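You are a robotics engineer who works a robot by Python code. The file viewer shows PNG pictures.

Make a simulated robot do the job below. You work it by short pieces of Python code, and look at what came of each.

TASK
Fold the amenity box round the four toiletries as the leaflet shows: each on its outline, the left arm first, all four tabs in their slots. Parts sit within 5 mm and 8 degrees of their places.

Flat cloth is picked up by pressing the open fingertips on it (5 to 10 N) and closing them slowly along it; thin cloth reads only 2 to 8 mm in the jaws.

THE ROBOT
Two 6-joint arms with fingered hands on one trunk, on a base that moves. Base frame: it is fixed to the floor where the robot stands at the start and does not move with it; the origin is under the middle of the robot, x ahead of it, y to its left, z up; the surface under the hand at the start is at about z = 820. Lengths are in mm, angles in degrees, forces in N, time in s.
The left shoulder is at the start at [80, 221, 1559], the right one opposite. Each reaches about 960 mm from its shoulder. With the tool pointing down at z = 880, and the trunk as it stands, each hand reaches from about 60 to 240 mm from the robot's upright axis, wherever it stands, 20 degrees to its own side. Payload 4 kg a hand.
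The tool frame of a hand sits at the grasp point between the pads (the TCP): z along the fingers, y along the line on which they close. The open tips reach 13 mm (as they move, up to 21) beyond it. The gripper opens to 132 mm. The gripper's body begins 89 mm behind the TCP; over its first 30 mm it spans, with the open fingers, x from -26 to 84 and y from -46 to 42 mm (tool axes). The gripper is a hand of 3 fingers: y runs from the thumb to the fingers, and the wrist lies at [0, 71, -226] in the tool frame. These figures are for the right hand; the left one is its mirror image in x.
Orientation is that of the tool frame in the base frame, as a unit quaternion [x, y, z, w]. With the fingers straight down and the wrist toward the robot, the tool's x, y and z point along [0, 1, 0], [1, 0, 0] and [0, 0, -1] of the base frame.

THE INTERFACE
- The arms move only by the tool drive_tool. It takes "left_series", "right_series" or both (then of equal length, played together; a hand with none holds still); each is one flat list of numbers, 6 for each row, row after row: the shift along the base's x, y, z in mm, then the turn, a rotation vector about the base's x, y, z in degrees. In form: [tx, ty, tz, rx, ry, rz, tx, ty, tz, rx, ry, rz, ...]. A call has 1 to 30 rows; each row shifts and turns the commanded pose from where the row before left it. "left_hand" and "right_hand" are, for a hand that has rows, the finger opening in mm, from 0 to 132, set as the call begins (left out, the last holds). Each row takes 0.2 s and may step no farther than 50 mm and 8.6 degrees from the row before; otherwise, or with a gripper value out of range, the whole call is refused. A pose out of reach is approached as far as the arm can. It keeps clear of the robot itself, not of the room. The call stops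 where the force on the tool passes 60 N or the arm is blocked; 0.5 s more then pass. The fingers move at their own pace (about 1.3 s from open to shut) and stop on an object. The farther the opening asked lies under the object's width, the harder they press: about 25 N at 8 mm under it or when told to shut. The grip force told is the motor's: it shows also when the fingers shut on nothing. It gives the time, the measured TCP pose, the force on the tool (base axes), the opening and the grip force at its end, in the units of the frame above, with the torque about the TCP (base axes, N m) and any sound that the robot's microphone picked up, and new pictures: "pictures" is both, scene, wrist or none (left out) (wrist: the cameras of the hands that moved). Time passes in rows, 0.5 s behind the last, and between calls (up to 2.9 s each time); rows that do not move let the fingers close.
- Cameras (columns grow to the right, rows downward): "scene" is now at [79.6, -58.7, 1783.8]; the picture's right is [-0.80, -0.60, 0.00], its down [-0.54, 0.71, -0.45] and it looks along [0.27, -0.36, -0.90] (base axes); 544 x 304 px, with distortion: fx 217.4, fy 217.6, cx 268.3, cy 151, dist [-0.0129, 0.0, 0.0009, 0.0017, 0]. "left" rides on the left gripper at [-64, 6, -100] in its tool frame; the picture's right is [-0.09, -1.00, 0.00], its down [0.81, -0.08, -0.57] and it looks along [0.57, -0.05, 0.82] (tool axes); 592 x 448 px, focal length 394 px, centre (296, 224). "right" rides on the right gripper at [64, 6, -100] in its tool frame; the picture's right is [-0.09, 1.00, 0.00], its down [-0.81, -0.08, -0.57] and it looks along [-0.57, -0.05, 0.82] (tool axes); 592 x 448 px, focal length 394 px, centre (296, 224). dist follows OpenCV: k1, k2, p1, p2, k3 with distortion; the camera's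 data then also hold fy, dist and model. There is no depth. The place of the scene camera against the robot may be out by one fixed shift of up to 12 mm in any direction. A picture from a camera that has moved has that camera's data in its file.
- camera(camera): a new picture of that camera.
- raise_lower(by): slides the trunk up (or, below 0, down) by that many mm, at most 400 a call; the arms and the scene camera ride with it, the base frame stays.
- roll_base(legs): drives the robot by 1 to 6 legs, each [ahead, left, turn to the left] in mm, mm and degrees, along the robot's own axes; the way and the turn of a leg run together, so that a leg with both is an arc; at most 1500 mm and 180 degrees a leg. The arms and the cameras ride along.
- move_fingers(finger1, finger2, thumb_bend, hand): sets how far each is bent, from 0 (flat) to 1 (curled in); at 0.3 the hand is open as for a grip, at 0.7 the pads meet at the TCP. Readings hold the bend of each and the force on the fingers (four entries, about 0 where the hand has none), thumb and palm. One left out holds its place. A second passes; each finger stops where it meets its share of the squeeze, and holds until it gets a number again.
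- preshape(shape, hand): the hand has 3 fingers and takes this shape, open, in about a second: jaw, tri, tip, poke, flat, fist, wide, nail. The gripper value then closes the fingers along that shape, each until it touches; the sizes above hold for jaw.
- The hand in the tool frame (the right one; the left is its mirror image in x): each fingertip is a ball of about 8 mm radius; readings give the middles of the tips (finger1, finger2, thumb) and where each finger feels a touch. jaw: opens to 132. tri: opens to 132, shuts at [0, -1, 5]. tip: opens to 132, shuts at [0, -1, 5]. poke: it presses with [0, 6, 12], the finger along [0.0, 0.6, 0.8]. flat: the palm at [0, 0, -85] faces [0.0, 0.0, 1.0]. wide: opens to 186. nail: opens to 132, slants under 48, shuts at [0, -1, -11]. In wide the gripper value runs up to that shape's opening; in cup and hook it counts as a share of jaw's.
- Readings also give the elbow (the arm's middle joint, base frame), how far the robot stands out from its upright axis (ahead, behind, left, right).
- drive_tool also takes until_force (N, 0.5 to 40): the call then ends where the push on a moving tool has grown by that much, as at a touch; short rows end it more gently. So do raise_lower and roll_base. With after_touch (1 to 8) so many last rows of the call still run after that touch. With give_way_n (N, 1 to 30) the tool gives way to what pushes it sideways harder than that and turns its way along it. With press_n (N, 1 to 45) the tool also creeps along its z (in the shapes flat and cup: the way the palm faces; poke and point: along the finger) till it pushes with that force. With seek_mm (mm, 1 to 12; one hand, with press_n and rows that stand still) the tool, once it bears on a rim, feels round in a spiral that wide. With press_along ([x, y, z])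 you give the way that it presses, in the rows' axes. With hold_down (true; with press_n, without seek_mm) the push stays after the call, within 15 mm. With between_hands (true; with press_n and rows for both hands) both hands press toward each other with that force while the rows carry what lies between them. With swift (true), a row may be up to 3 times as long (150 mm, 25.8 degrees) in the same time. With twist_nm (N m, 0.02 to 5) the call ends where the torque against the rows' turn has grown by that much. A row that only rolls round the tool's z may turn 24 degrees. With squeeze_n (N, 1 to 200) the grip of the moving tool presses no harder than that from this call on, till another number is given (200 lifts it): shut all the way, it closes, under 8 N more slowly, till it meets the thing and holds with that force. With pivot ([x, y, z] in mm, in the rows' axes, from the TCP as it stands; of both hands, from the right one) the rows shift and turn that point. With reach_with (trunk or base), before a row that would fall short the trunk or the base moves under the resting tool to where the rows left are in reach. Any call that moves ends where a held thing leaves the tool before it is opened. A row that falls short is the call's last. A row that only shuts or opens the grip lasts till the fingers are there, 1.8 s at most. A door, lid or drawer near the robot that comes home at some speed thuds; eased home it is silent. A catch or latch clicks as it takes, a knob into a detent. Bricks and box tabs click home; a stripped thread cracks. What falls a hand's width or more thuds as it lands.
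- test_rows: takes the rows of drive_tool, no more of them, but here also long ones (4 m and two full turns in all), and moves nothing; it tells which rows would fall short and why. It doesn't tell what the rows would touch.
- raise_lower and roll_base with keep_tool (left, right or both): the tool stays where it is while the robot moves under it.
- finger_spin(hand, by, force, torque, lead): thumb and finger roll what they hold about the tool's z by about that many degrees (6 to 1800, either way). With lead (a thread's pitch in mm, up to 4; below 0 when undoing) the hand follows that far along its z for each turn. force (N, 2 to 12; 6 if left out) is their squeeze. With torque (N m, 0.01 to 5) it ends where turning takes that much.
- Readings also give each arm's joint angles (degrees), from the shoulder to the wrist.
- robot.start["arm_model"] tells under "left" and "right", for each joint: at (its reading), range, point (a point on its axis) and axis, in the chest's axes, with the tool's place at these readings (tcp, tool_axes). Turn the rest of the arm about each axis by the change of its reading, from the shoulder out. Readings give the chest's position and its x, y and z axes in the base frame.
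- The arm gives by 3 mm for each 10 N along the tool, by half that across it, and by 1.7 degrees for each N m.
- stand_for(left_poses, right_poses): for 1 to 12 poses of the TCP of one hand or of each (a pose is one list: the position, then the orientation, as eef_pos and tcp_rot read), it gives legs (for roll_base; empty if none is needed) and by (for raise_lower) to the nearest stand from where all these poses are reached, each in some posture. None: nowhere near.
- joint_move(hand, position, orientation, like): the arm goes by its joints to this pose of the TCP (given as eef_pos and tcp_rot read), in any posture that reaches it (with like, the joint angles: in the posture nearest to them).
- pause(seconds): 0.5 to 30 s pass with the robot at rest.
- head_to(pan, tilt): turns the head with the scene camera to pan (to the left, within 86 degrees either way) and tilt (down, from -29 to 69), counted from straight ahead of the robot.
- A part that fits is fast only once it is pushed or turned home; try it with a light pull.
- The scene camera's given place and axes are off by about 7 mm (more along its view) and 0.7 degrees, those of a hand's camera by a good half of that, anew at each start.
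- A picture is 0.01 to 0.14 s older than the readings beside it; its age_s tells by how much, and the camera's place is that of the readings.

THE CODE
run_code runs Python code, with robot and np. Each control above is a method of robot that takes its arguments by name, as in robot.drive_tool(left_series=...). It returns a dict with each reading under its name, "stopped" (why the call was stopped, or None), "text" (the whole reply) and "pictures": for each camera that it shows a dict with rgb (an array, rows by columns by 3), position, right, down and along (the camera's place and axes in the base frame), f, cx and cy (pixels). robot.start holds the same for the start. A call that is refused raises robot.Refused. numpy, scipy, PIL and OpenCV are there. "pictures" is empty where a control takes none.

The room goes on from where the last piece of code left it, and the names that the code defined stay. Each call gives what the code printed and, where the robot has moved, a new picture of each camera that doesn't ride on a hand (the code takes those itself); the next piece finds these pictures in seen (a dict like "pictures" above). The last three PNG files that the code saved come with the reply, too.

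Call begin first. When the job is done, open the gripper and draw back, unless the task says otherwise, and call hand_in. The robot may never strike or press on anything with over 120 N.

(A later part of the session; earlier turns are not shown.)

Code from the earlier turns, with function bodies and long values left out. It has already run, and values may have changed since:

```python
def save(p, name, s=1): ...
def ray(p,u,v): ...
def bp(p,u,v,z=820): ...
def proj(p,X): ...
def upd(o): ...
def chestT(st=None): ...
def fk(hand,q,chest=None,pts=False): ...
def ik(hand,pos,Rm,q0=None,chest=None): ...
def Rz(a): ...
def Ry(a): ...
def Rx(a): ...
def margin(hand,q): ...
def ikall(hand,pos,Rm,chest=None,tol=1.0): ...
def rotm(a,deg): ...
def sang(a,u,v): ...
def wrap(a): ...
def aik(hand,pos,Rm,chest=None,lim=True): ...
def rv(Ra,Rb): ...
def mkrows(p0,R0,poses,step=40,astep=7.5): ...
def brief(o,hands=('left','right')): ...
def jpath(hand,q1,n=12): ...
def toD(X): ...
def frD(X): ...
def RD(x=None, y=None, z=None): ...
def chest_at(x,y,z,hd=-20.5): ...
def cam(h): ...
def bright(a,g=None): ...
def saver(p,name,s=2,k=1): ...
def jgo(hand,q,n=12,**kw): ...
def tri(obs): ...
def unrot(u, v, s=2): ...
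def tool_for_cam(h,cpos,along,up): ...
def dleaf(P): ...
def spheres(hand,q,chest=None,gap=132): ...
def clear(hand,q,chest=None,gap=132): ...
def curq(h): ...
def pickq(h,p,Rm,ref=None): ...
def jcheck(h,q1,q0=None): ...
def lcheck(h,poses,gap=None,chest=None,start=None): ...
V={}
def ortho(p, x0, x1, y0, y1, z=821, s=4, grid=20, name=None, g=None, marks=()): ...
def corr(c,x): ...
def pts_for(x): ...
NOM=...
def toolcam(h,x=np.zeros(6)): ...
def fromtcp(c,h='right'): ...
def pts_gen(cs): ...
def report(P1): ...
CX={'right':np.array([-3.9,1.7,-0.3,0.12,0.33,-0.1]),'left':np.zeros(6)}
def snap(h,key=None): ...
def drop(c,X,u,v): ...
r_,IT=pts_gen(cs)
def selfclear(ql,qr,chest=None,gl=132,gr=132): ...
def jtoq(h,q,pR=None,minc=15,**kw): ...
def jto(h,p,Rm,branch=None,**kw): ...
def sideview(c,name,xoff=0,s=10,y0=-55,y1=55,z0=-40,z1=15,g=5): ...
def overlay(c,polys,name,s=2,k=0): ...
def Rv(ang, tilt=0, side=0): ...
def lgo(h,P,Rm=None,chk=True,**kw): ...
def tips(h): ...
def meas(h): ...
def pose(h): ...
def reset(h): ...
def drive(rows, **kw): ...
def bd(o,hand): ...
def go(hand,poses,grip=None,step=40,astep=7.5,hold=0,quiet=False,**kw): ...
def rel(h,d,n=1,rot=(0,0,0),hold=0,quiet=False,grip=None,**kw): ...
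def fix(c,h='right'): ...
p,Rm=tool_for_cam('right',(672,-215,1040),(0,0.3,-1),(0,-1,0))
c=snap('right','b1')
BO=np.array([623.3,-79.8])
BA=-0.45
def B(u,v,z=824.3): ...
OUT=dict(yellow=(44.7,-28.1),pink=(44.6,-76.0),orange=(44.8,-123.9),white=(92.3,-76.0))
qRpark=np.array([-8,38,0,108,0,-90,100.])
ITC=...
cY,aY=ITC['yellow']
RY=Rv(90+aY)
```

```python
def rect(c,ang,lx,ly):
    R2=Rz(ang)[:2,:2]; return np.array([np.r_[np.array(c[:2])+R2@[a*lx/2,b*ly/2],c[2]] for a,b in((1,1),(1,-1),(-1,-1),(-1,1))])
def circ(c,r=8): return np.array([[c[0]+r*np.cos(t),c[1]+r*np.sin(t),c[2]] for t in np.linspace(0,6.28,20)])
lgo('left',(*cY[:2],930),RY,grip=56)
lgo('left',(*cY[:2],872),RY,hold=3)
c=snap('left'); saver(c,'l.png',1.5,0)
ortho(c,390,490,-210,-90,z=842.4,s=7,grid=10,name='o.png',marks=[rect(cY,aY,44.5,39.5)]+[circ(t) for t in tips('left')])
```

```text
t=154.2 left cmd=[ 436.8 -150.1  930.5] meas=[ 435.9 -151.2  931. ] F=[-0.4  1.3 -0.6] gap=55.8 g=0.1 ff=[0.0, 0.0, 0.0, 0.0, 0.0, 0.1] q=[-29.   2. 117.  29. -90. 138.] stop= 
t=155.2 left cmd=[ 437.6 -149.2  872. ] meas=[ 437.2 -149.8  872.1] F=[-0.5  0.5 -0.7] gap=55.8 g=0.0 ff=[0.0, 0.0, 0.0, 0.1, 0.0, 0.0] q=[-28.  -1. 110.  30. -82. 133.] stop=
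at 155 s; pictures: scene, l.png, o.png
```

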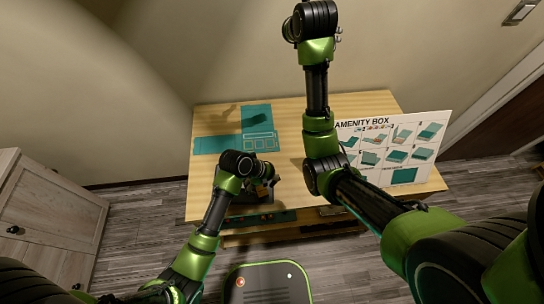

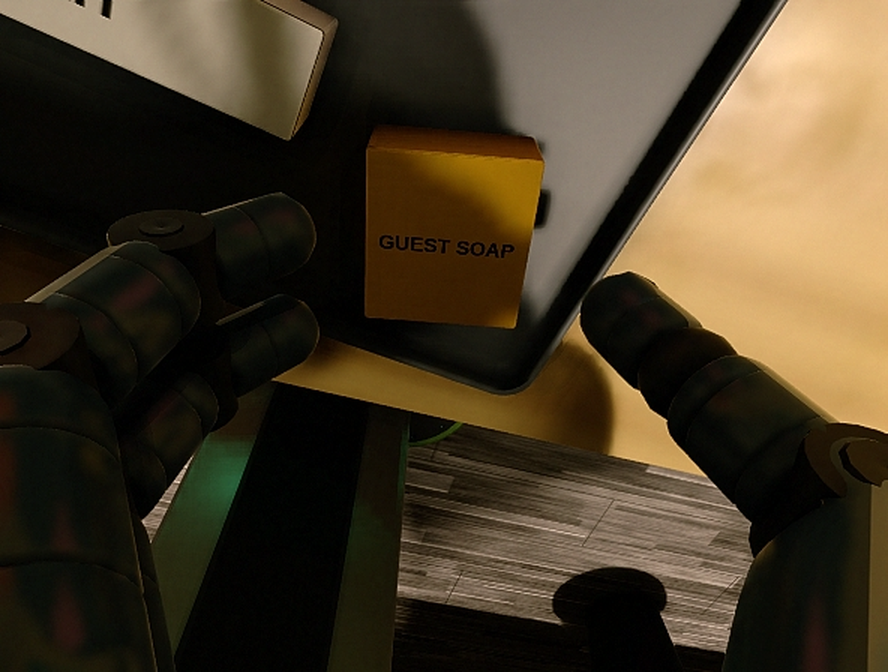

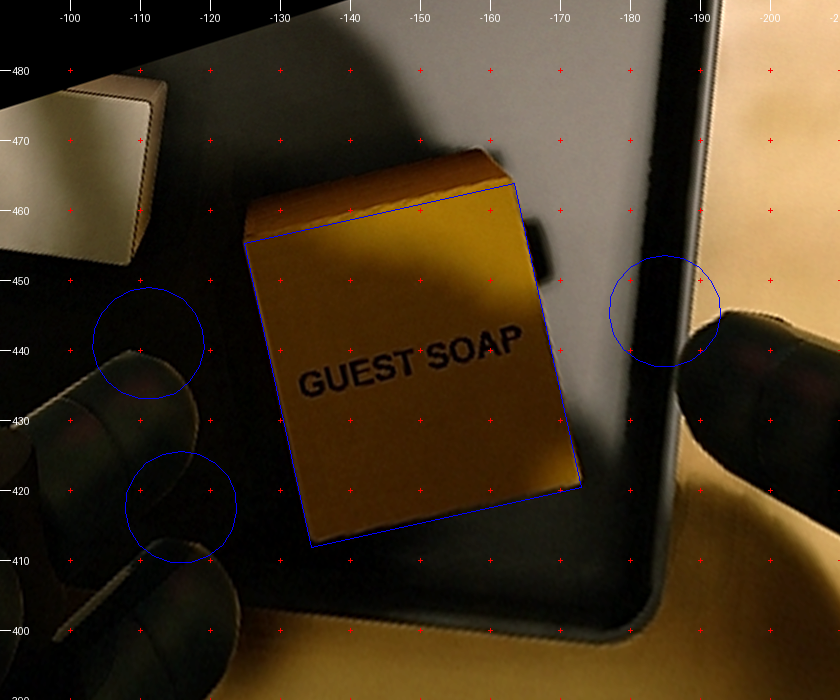

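```python
def grab(h,sq=8):
    o=rel(h,(0,0,0),1,hold=3,grip=0,squeeze_n=sq); return o
rel('left',(0,0,0),1,grip=50,quiet=True)
lgo('left',(cY[0],cY[1]+0.7,840.5),RY,step=4,until_force=3); print(tips('left'))
o=grab('left',8); print(tips('left'))
rel('left',(0,0,32),4,hold=2)
c=snap('left'); saver(c,'l.png',1.5,0)
```

```text
t=158.3 left cmd=[ 437.9 -148.5  840.6] meas=[ 438.3 -149.4  841. ] F=[-0.2  0.3  0.4] gap=49.3 g=0.1 ff=[0.0, 0.1, 0.0, 0.1, 0.0, 0.1] q=[-28.  -1. 105.  30. -77. 130.] stop= 
[[ 442.1 -113.7  835.8]
 [ 418.6 -118.7  835.6]
 [ 445.2 -181.9  836.7]]
t=159.8 left cmd=[ 437.9 -148.5  840.6] meas=[ 438.6 -149.3  840.9] F=[ 0.2 -0.2  0.2] gap=36.2 g=7.6 ff=[4.0, 4.1, 0.0, 0.0, 7.9, 0.1] q=[-28.  -1. 105.  30. -77. 130.] stop= 
[[ 443.8 -120.1  836. ]
 [ 419.9 -124.3  835.5]
 [ 443.6 -174.7  836.6]]
t=161.2 left cmd=[ 437.6 -148.4  872.7] meas=[ 436.4 -148.1  872.8] F=[ 0.7 -0.1 -0.3] gap=36.2 g=7.9 ff=[4.0, 4.0, 0.0, 0.1, 8.0, 0.1] q=[-28.  -1. 110.  30. -82. 133.] stop=
at 161 s; pictures: scene, l.png
```

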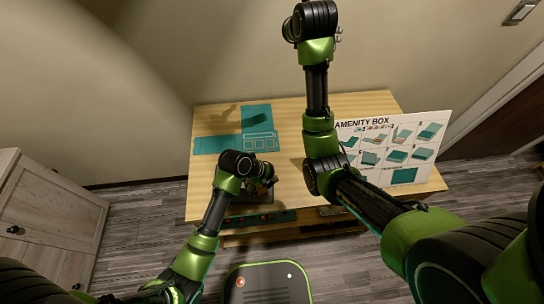

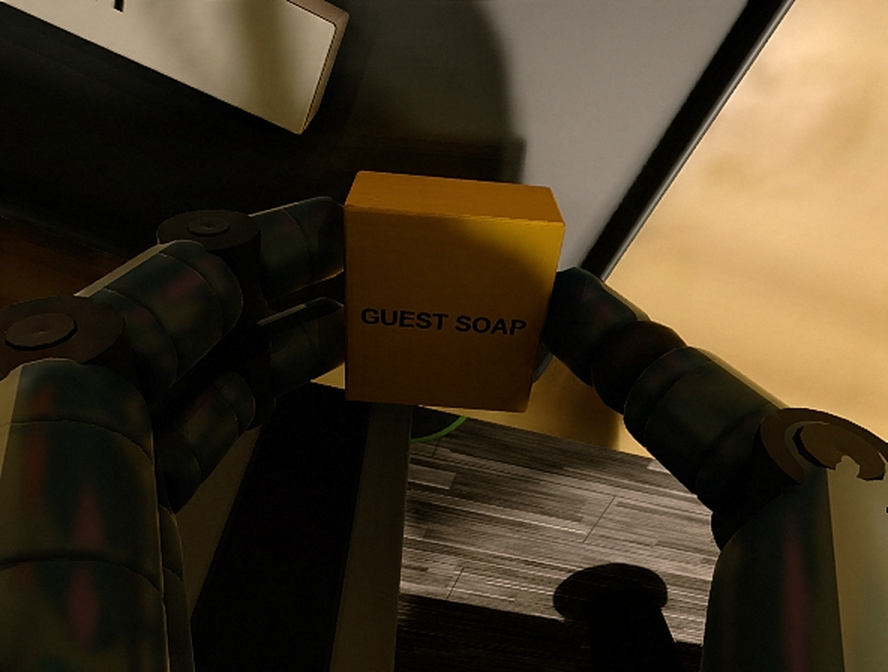

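```python
def model_polys(z=824.3):
    out=[rect(B(*OUT[n],z),BA,45.6,40.3) for n in('yellow','pink','orange')]+[rect(B(*OUT['white'],z),BA,24.8,136)]
    out.append(np.array([B(0,0,z),B(0,-164,z),B(113.7,-164,z),B(113.7,0,z)])); return out
rel('left',(0,0,25),1)
tY=B(*OUT['yellow']); RYp=Rv(90+BA)
lgo('left',(tY[0],tY[1],895),RYp,step=30)
lgo('left',(tY[0],tY[1],852),RYp,step=15,hold=3)
c=snap('left'); saver(c,'l.png',1.5,0)
zt=pose('left')[0][2]+1.8
ortho(c,620,740,-190,-60,z=824.3,s=7,grid=10,name='o1.png',marks=model_polys())
ortho(c,630,710,-150,-60,z=zt,s=7,grid=10,name='o2.png',marks=[rect((*tY[:2],zt),BA,44.5,39.5)])
```

```text
t=162.0 left cmd=[ 437.6 -148.1  897.9] meas=[ 437.8 -146.3  899.1] F=[-0.1 -0.6 -0.2] gap=36.2 g=8.0 ff=[4.0, 4.0, 0.0, 0.0, 8.0, 0.0] q=[-28.   1. 113.  30. -86. 135.] stop= 
t=164.3 left cmd=[ 668.3 -108.1  895. ] meas=[ 671.2 -107.5  894.7] F=[-0.3  0.1 -0.2] gap=36.0 g=8.2 ff=[4.0, 3.9, 0.0, 0.0, 7.9, 0.1] q=[-13.  35.  62.  39. -88. 104.] stop= 
t=165.6 left cmd=[ 667.7 -108.   851.9] meas=[ 666.9 -106.8  851.1] F=[0.7 0.3 1. ] gap=36.0 g=7.9 ff=[4.1, 3.9, 0.0, 0.1, 7.9, 0.0] q=[-13.  34.  56.  40. -83. 100.] stop=
at 166 s; pictures: scene, l.png, o1.png, o2.png
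```

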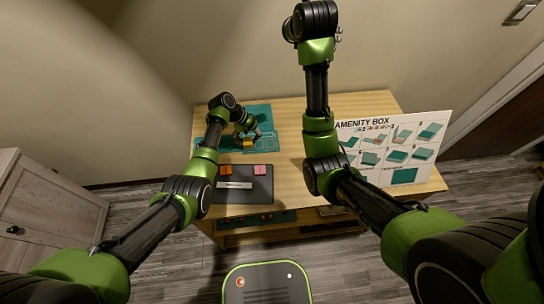

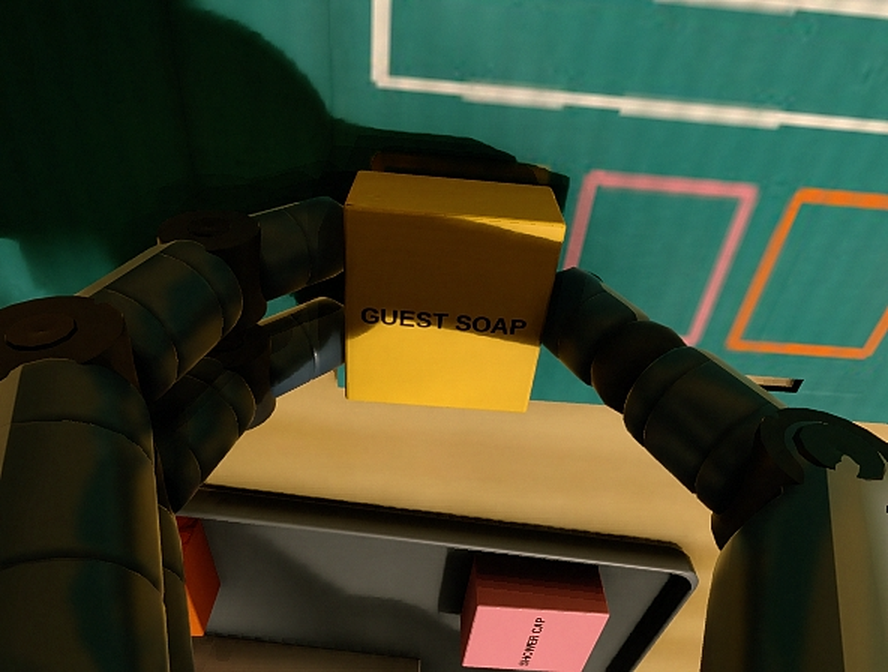

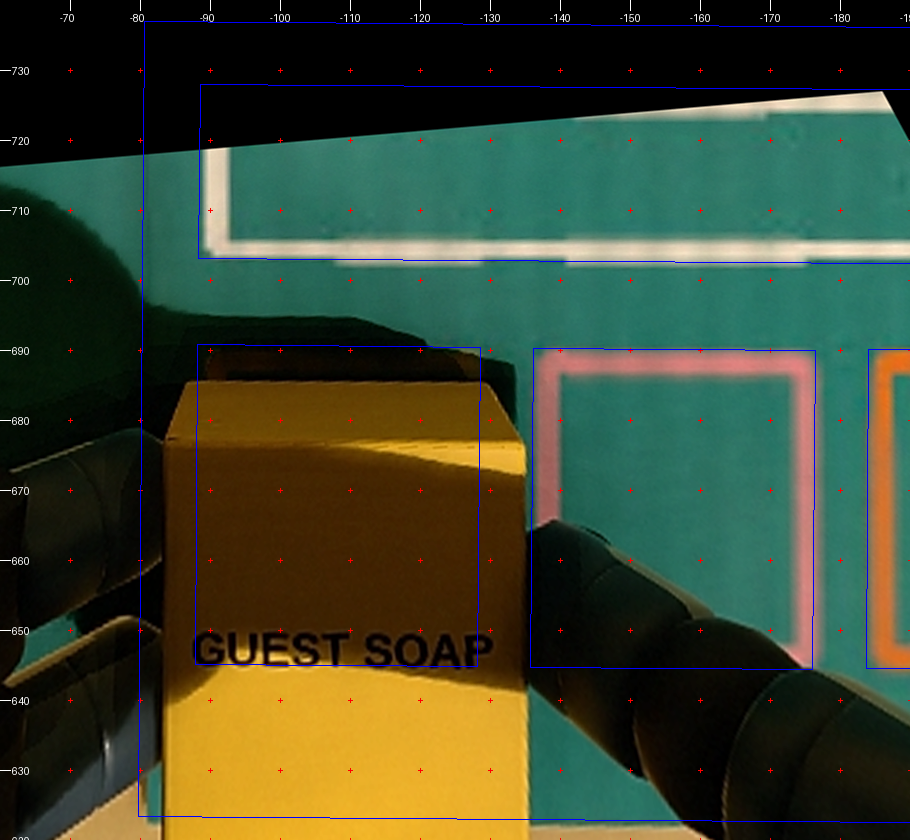

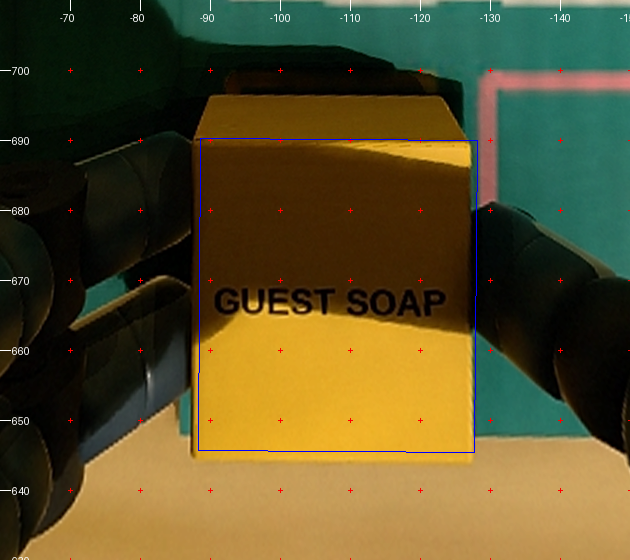

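```python
rel('left',(0.2,-1.0,-6),2)
rel('left',(0,0,-9),12,until_force=1.5)
rel('left',(0,0,0),1,hold=2,grip=50)
rel('left',(0,0,60),6,hold=1,grip=50)
rel('left',(-30,0,30),2,hold=3,grip=110)
c=snap('left'); saver(c,'l.png',1.5,0)
ortho(c,620,740,-190,-60,z=824.3,s=7,grid=10,name='o1.png',marks=model_polys())
ortho(c,630,710,-150,-60,z=843.3,s=7,grid=10,name='o2.png',marks=[rect((*tY[:2],zt),BA,44.5,39.5)])
```

```text
t=166.4 left cmd=[ 667.9 -108.8  845.9] meas=[ 668.2 -107.3  845.9] F=[-0.6 -0.1 -0.1] gap=36.0 g=7.5 ff=[4.0, 4.0, 0.0, 0.0, 7.9, 0.0] q=[-13.  35.  55.  40. -82.  99.] stop= 
t=169.0 left cmd=[ 667.9 -108.8  838.3] meas=[ 669.9 -109.7  838.3] F=[-0.5  0.4  0.8] gap=36.0 g=8.2 ff=[4.1, 4.0, 0.0, 0.1, 8.3, 0.0] q=[-13.  35.  53.  40. -81.  98.] stop=stopped in row 11 (left hand): the force on the tool changed by as much as  
t=170.6 left cmd=[ 667.9 -108.8  838.3] meas=[ 669.5 -109.7  838.2] F=[ 0.  -0.1 -0.7] gap=49.6 g=0.1 ff=[0.0, 0.1, 0.1, 0.0, 0.0, 0.1] q=[-13.  35.  53.  40. -81.  98.] stop= 
t=172.3 left cmd=[ 667.9 -109.2  899.4] meas=[ 667.9 -110.1  901.6] F=[-0.1 -0.7 -0.7] gap=49.6 g=0.1 ff=[0.0, 0.0, 0.0, 0.0, 0.0, 0.0] q=[-13.  34.  65.  39. -89. 105.] stop= 
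t=173.4 left cmd=[ 638.5 -109.4  929.9] meas=[ 640.2 -109.7  931.2] F=[-0.4  0.4  0.2] gap=111.7 g=0.0 ff=[0.1, 0.1, 0.0, 0.0, 0.0, 0.0] q=[-14.  30.  77.  39. -95. 111.] stop=
at 173 s; pictures: scene, l.png, o1.png, o2.png
```

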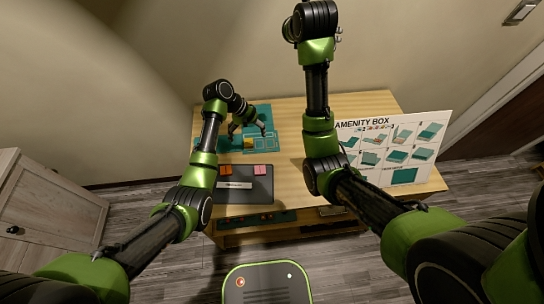

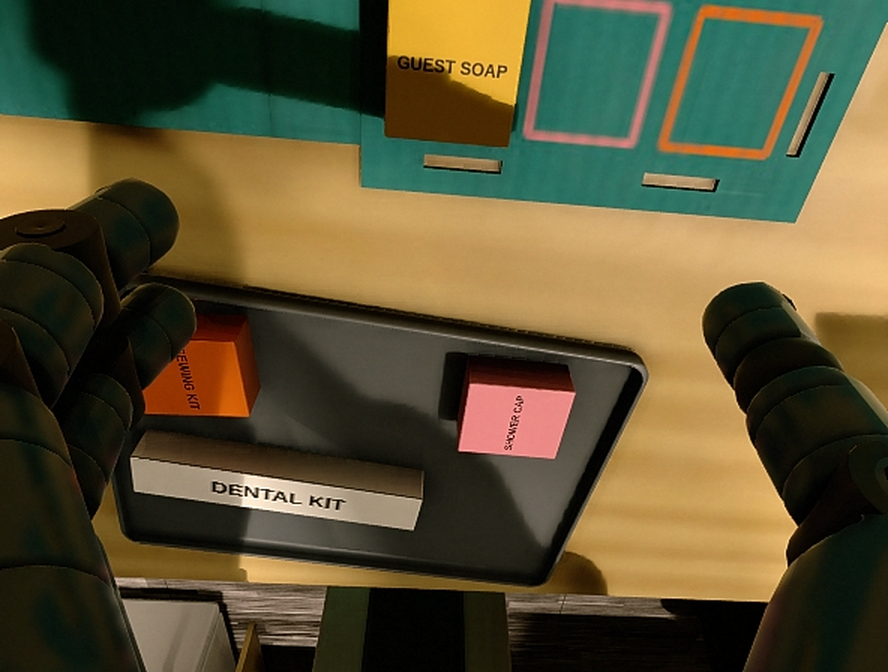

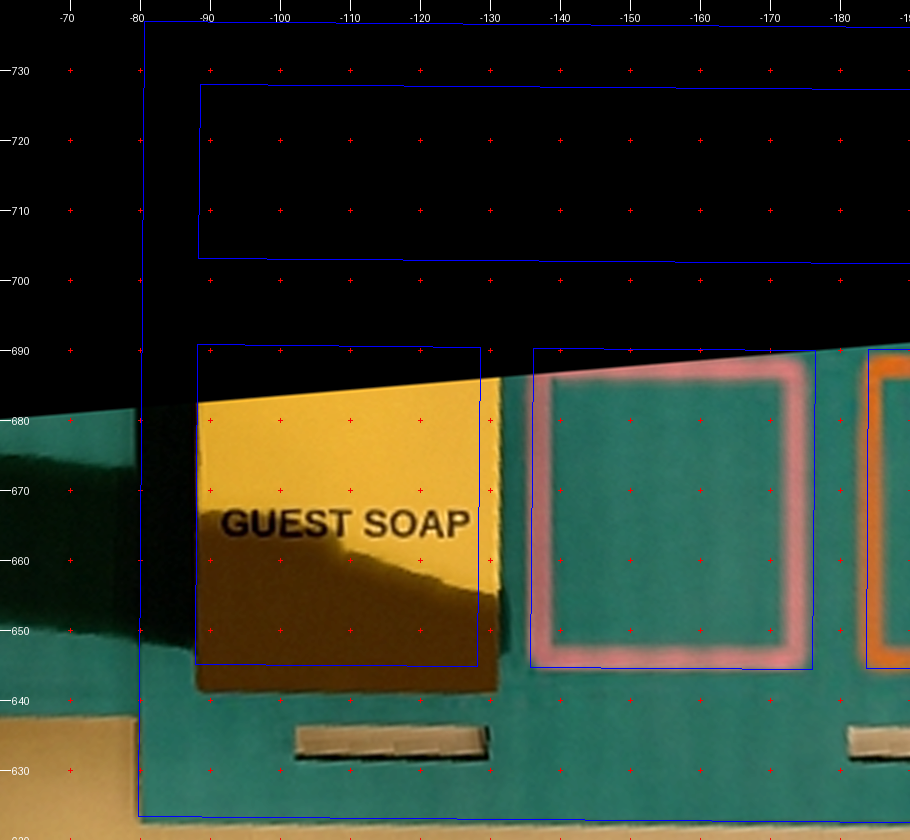

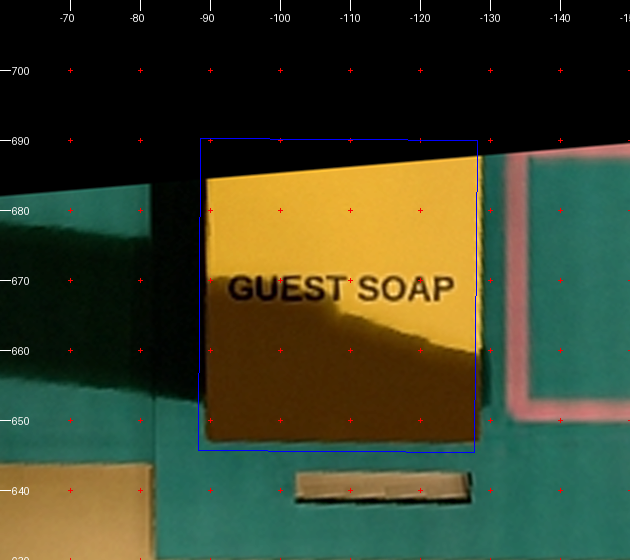

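```python
cO,aO=ITC['orange']; RO=Rv(90+aO)
lgo('left',(*cO[:2],930),RO,grip=56)
lgo('left',(*cO[:2],872),RO,hold=3)
c=snap('left')
ortho(c,500,590,-65,45,z=842.4,s=7,grid=10,name='o.png',marks=[rect(cO,aO,39.5,44.5)]+[circ(t) for t in tips('left')])
```

```text
t=174.9 left cmd=[542.8 -11.8 930.1] meas=[546.  -13.2 930.7] F=[0.7 0.5 0.5] gap=54.4 g=0.1 ff=[0.0, 0.0, 0.1, 0.0, 0.0, 0.0] q=[  -5.   13.  102.   41. -105.  112.] stop= 
t=176.0 left cmd=[542.3 -11.4 872.1] meas=[543.9 -10.9 872.8] F=[-0.4 -0.4  0.1] gap=55.4 g=0.1 ff=[0.0, 0.0, 0.1, 0.0, 0.0, 0.0] q=[ -4.  11.  96.  40. -98. 106.] stop=
at 176 s; pictures: scene, o.png
```

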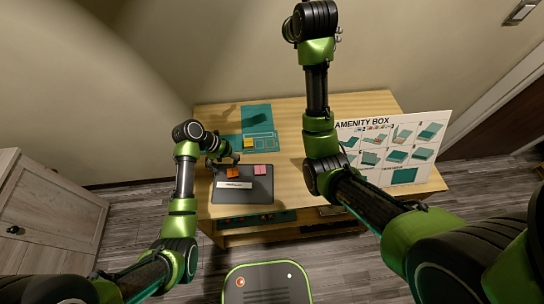

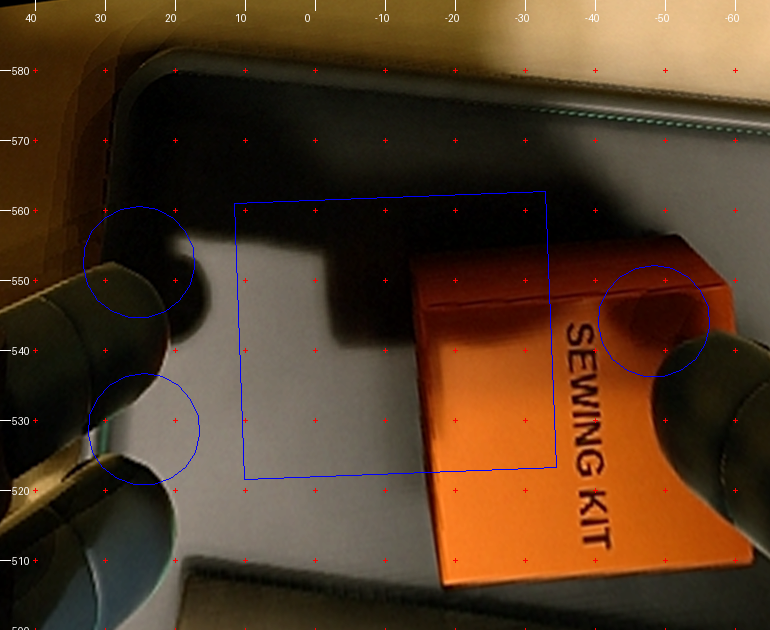

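```python
def camat(h,P,Rm):
    t,Rc=NOM[h]; R2=Rm@Rc
    return corr(dict(position=frD(P)+Rm@t,right=R2[:,0],down=R2[:,1],along=R2[:,2],f=393.7,cx=296,cy=224),CX[h])
cp=camat('left',(638.5,-109.4,929.9),RYp)
for n,(u,v) in dict(pinkFL=(468,385),pinkFR=(575,392),orFR=(237,343),orNR=(249,417),whNR=(415,529)).items(): print(n,toD(bp(cp,u/1.5,v/1.5,842.3)))
saver(c,'l0.png',1.5,0)
c=snap('left'); saver(c,'l1.png',1.5,0)
sc=robot.camera(camera='scene')['pictures']['scene']; save(sc['rgb'][90:230,150:360],'s.png',5)
```

```text
pinkFL [ 548.5 -125.2  842.3]
pinkFR [ 548.5 -169.8  842.3]
orFR [562.  -33.1 842.3]
orNR [522.9 -33.7 842.3]
whNR [ 453.  -108.8  842.3]
at 176 s; pictures: l0.png, l1.png, s.png
```

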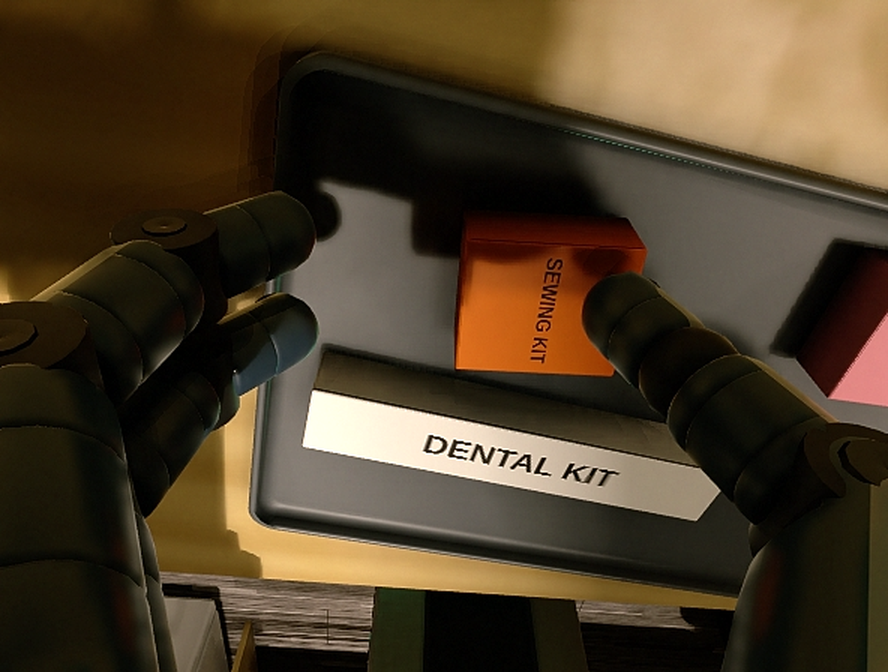

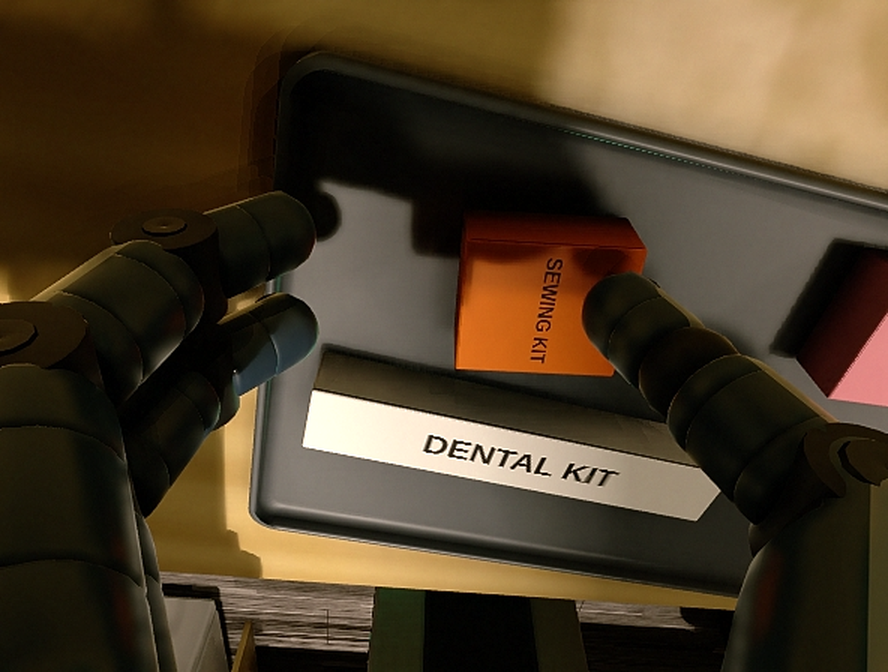

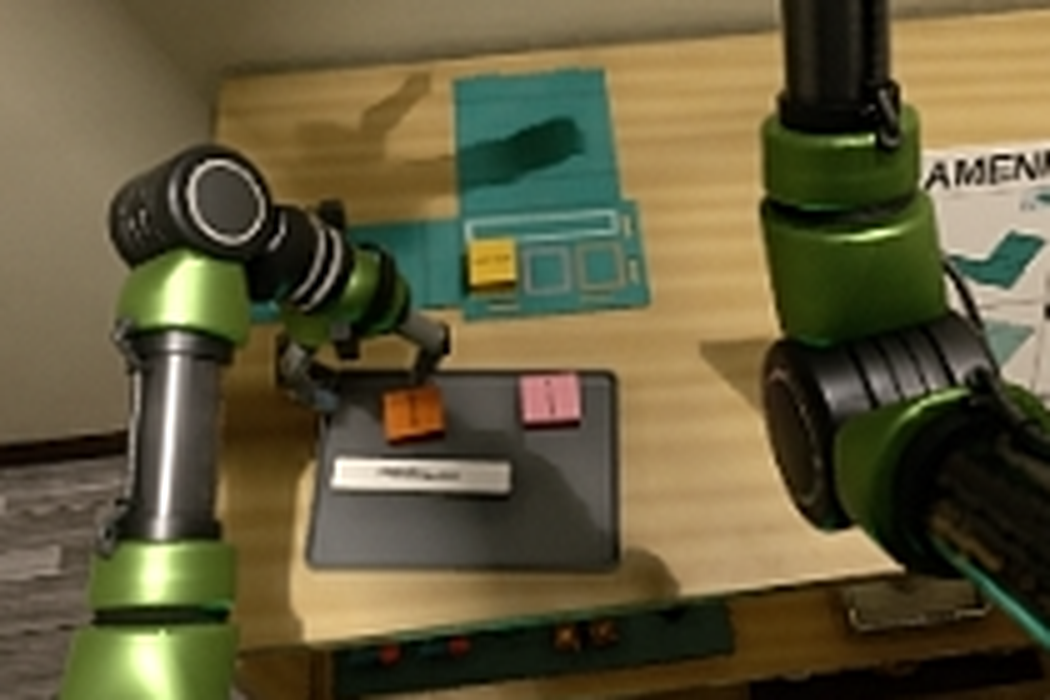

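```python
cO=np.array([527.8,-39.0,842.3]); aO=3.9; RO=Rv(90+aO)
lgo('left',(*cO[:2],870),RO,hold=3,grip=60)
c=snap('left')
ortho(c,480,570,-95,15,z=842.4,s=7,grid=10,name='o.png',marks=[rect(cO,aO,39.5,44.5)]+[circ(t) for t in tips('left')])
```

```text
t=177.0 left cmd=[527.9 -38.8 869.9] meas=[528.7 -37.4 869.4] F=[ 0.4 -0.4 -0.2] gap=59.0 g=0.0 ff=[0.0, 0.0, 0.0, 0.0, 0.1, 0.1] q=[ -8.   9.  98.  39. -95. 110.] stop=
at 177 s; pictures: scene, o.png
```

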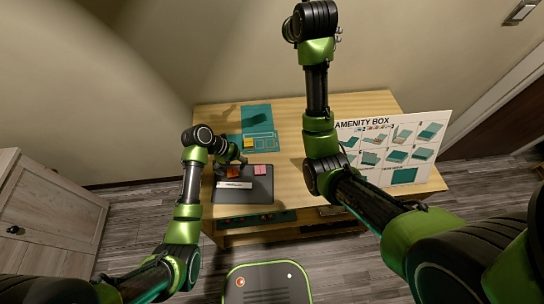

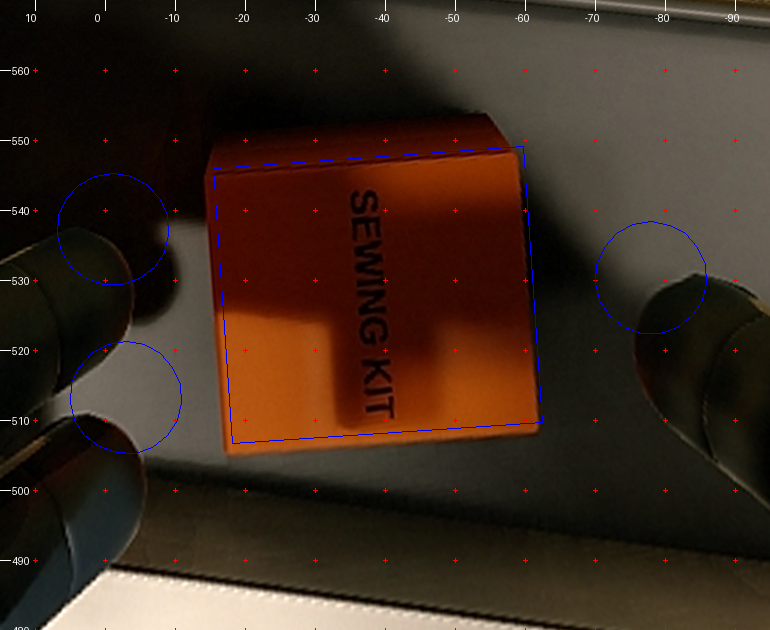

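```python
cO=np.array([527.0,-38.3,842.3])
lgo('left',(cO[0],cO[1],840.0),RO,step=4,until_force=3)
o=grab('left',10); print(tips('left'))
rel('left',(0,0,32),4,hold=2)
c=snap('left'); saver(c,'l.png',1.5,0)
lgo('left',(570,-60,980),Rv(100,15))
tO=B(*OUT['orange']); ROp=Rv(180+BA)
qs=aik('left',frD([640,-170,1000]),ROp); print(qs)
q1=[q for q in qs if q[5]<0][0]; P=jpath('left',q1,12); print(np.array([np.r_[toD(p),toD(R_[:,2])*10] for p,R_ in P])); print(jcheck('left',q1))
```

```text
t=179.0 left cmd=[526.7 -38.1 840.1] meas=[525.2 -37.2 840.6] F=[0.4 0.7 0.8] gap=59.0 g=0.0 ff=[0.1, 0.1, 0.0, 0.1, 0.0, 0.1] q=[ -8.   8.  95.  39. -92. 107.] stop= 
t=181.0 left cmd=[526.7 -38.1 840.1] meas=[525.2 -37.2 840.4] F=[ 0.2  0.2 -0.3] gap=40.7 g=9.7 ff=[5.2, 4.8, 0.0, 0.1, 10.1, 0.1] q=[ -8.   8.  95.  39. -92. 107.] stop= 
[[536.1  -9.6 834.8]
 [512.  -11.  835.8]
 [529.1 -67.3 835.7]]
t=182.3 left cmd=[526.3 -38.3 872.1] meas=[523.9 -38.9 872.1] F=[ 0.6 -0.1 -0.4] gap=40.7 g=9.6 ff=[5.4, 4.9, 0.0, 0.0, 10.2, 0.1] q=[ -8.   8.  99.  39. -96. 110.] stop= 
t=183.6 left cmd=[569.6 -60.1 979.9] meas=[567.  -60.8 979.6] F=[-0.9 -0.   1. ] gap=40.7 g=9.6 ff=[5.3, 4.8, 0.0, 0.0, 10.0, 0.0] q=[-12.  10. 114.  34. -92. 117.] stop= 
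[array([-29. ,  31. ,   0. ,  87.2, 162. ,  82.2,  25. ]), array([ -29. ,   31. ,    0. ,   87.2,  -18. ,  -82.2, -155. ])]
[[ 616.6  -58.4  992.7    5.1    0.6   -8.6]
 [ 657.2  -68.8 1013.8    7.1    0.4   -7. ]
 [ 687.5  -91.2 1037.9    8.5   -0.6   -5.2]
 [ 705.2 -122.8 1059.3    9.    -2.2   -3.7]
 [ 709.8 -159.2 1073.1    8.6   -4.2   -2.8]
 [ 702.9 -194.5 1076.5    7.5   -6.1   -2.7]
 [ 687.9 -222.7 1068.8    5.8   -7.4   -3.4]
 [ 669.1 -238.9 1052.4    3.9   -7.9   -4.8]
 [ 651.1 -240.3 1031.6    2.1   -7.3   -6.5]
 [ 638.5 -227.  1012.2    0.7   -5.6   -8.3]
 [ 634.3 -201.7 1000.1   -0.    -3.    -9.5]
 [ 640.  -170.  1000.     0.    -0.   -10. ]]
[128.7 246.1 176.9]
at 184 s; pictures: scene, l.png
```

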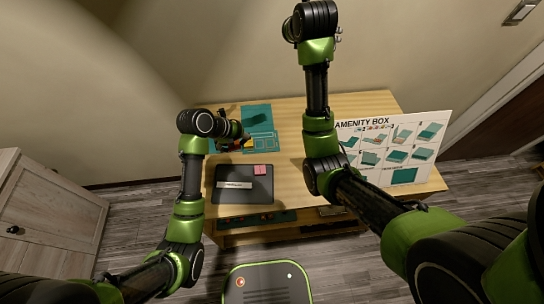

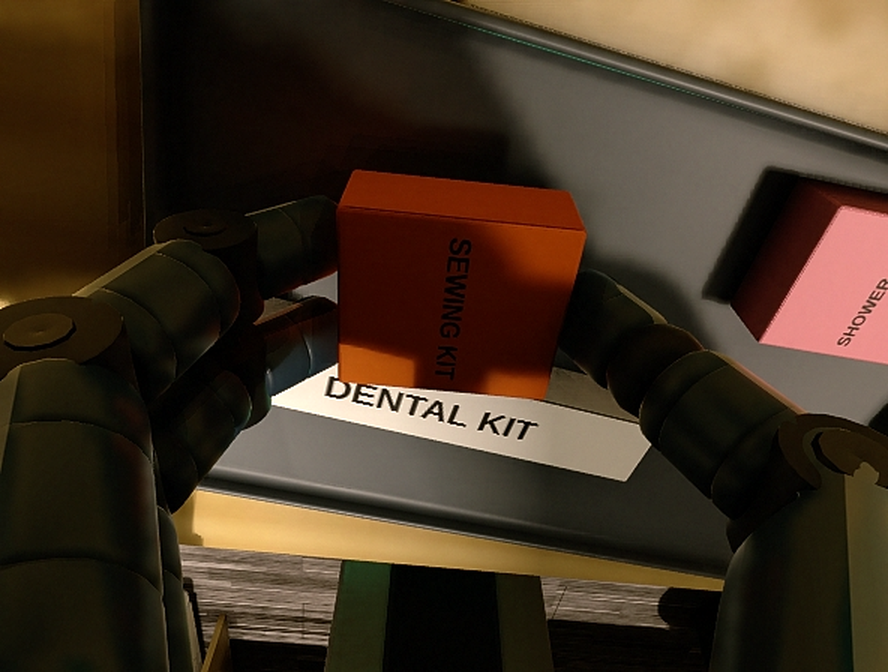

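```python
def check_place(h,tgt,dims,box=(620,745,-255,-75)):
    c=snap(h); zt=pose(h)[0][2]+2.0
    a=ortho(c,*box,z=824.3,s=6,grid=10,name='o1.png',marks=model_polys())
    ortho(c,tgt[0]-40,tgt[0]+40,tgt[1]-dims[1]/2-25,tgt[1]+dims[1]/2+25,z=zt,s=6,grid=10,name='o2.png',marks=[rect((*tgt[:2],zt),BA,*dims)])
    saver(c,'c.png',1.2,0); return c
jtoq('left',q1,(frD([640,-170,1000]),ROp))
lgo('left',(tO[0],tO[1],900),ROp,step=30)
lgo('left',(tO[0],tO[1],852),ROp,step=15,hold=3)
c=check_place('left',tO,(44.5,39.5))
```

```text
t=194.5 left cmd=[ 639.8 -169.9 1000.1] meas=[ 639.7 -169.6 1001.2] F=[-0.1  0.5  0.5] gap=40.4 g=9.8 ff=[5.3, 5.3, 0.1, 0.1, 10.6, 0.0] q=[ -29.   30.   88.  -18.  -83. -155.] stop= 
t=195.8 left cmd=[ 667.2 -204.   899.9] meas=[ 667.5 -203.4  899.3] F=[ 0.8 -0.1  0. ] gap=40.4 g=9.9 ff=[5.4, 5.3, 0.0, 0.0, 10.6, 0.1] q=[ -31.   33.   66.  -21.  -65. -147.] stop= 
t=197.3 left cmd=[ 667.1 -204.1  851.9] meas=[ 667.2 -204.6  851.5] F=[ 0.7 -0.3 -0.3] gap=40.4 g=9.8 ff=[5.3, 5.3, 0.1, 0.0, 10.6, 0.0] q=[ -31.   34.   58.  -23.  -58. -143.] stop=
at 197 s; pictures: scene, o1.png, o2.png, c.png
```

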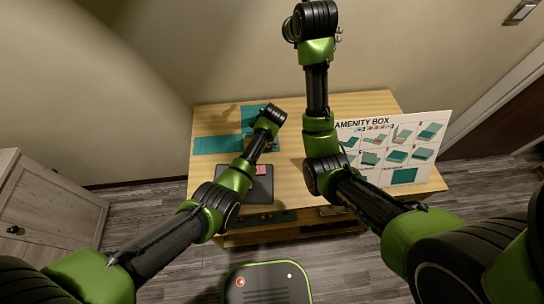

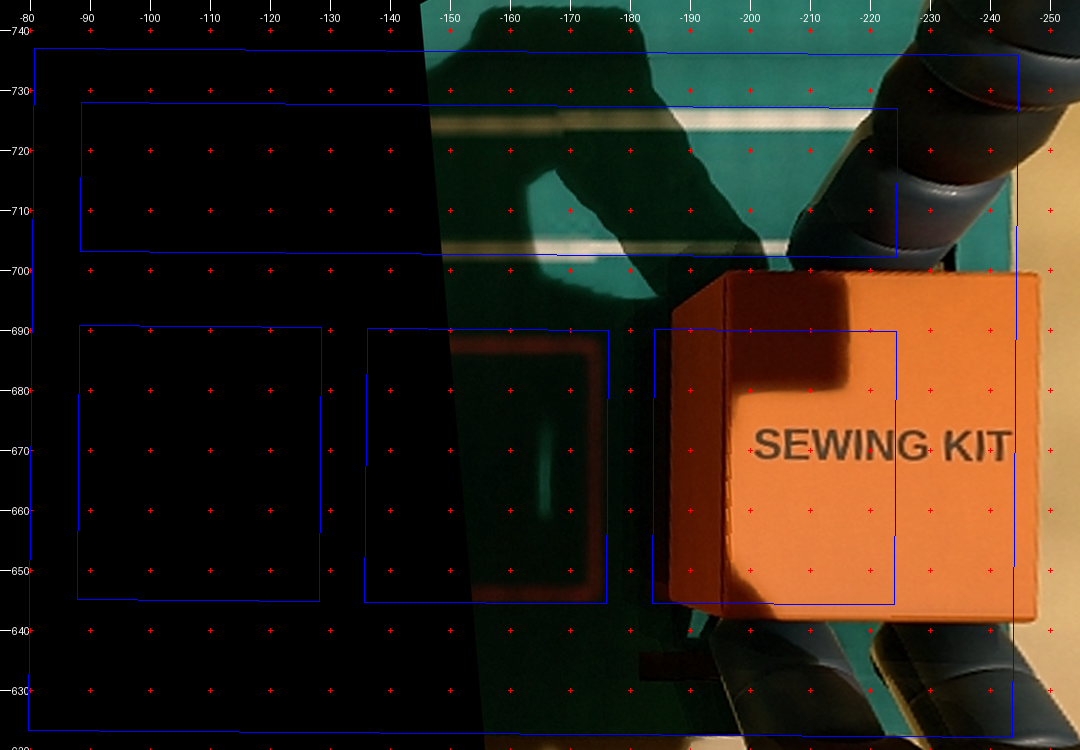

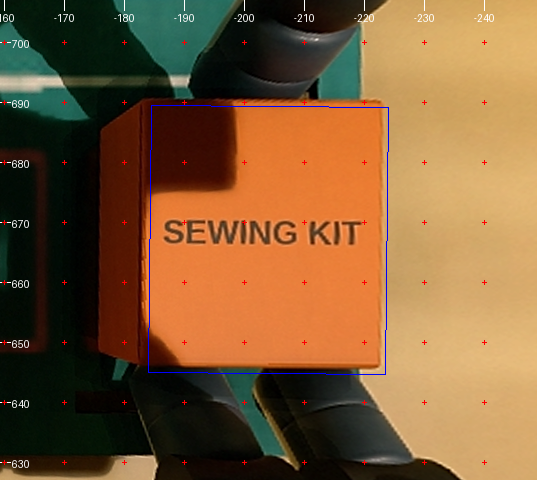

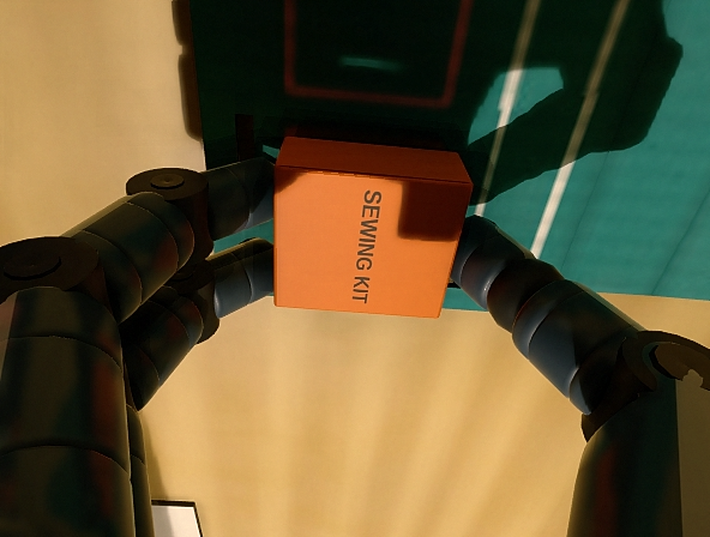

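```python
rel('left',(-1.4,-0.5,-8),2)
rel('left',(0,0,-9),12,until_force=1.5)
rel('left',(0,0,0),1,hold=2,grip=55)
rel('left',(0,0,60),6,hold=1)
lgo('left',(667,-120,925),Rv(180,0,20),hold=3,grip=120)
c=snap('left'); saver(c,'l.png',1.5,0)
ortho(c,620,745,-255,-70,z=824.3,s=6,grid=10,name='o1.png',marks=model_polys())
ortho(c,620,745,-255,-70,z=841,s=6,grid=10,name='o2.png',marks=model_polys())
```

```text
t=198.2 left cmd=[ 665.9 -204.6  843.5] meas=[ 666.5 -204.1  841. ] F=[0.4 0.1 0.1] gap=40.4 g=10.1 ff=[5.2, 5.3, 0.0, 0.1, 10.5, 0.0] q=[ -31.   33.   57.  -23.  -56. -143.] stop= 
t=200.6 left cmd=[ 665.9 -204.6  838.3] meas=[ 666.3 -204.4  838.3] F=[-0.3 -0.4  1.1] gap=40.7 g=9.9 ff=[5.4, 5.5, 0.1, 0.0, 10.5, 0.0] q=[ -31.   33.   56.  -23.  -56. -142.] stop=stopped in row 10 (left hand): the force on the tool changed by as much as  
t=202.2 left cmd=[ 665.9 -204.6  838.3] meas=[ 666.3 -204.9  838.3] F=[-0.3  0.7 -0.6] gap=54.8 g=0.1 ff=[0.0, 0.0, 0.1, 0.0, 0.0, 0.0] q=[ -31.   34.   56.  -23.  -56. -142.] stop= 
t=204.0 left cmd=[ 666.  -204.9  898.2] meas=[ 666.4 -205.5  898. ] F=[ 0.  -1.2  0.8] gap=54.9 g=0.0 ff=[0.0, 0.0, 0.1, 0.0, 0.1, 0.0] q=[ -31.   33.   67.  -21.  -65. -146.] stop= 
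t=205.2 left cmd=[ 666.7 -120.   924.9] meas=[ 666.  -119.8  924.5] F=[-0.4 -0.4 -0.4] gap=121.5 g=0.1 ff=[0.0, 0.0, 0.0, 0.1, 0.0, 0.1] q=[ -30.   33.   69.  -35.  -75. -156.] stop=
at 205 s; pictures: scene, l.png, o1.png, o2.png
```

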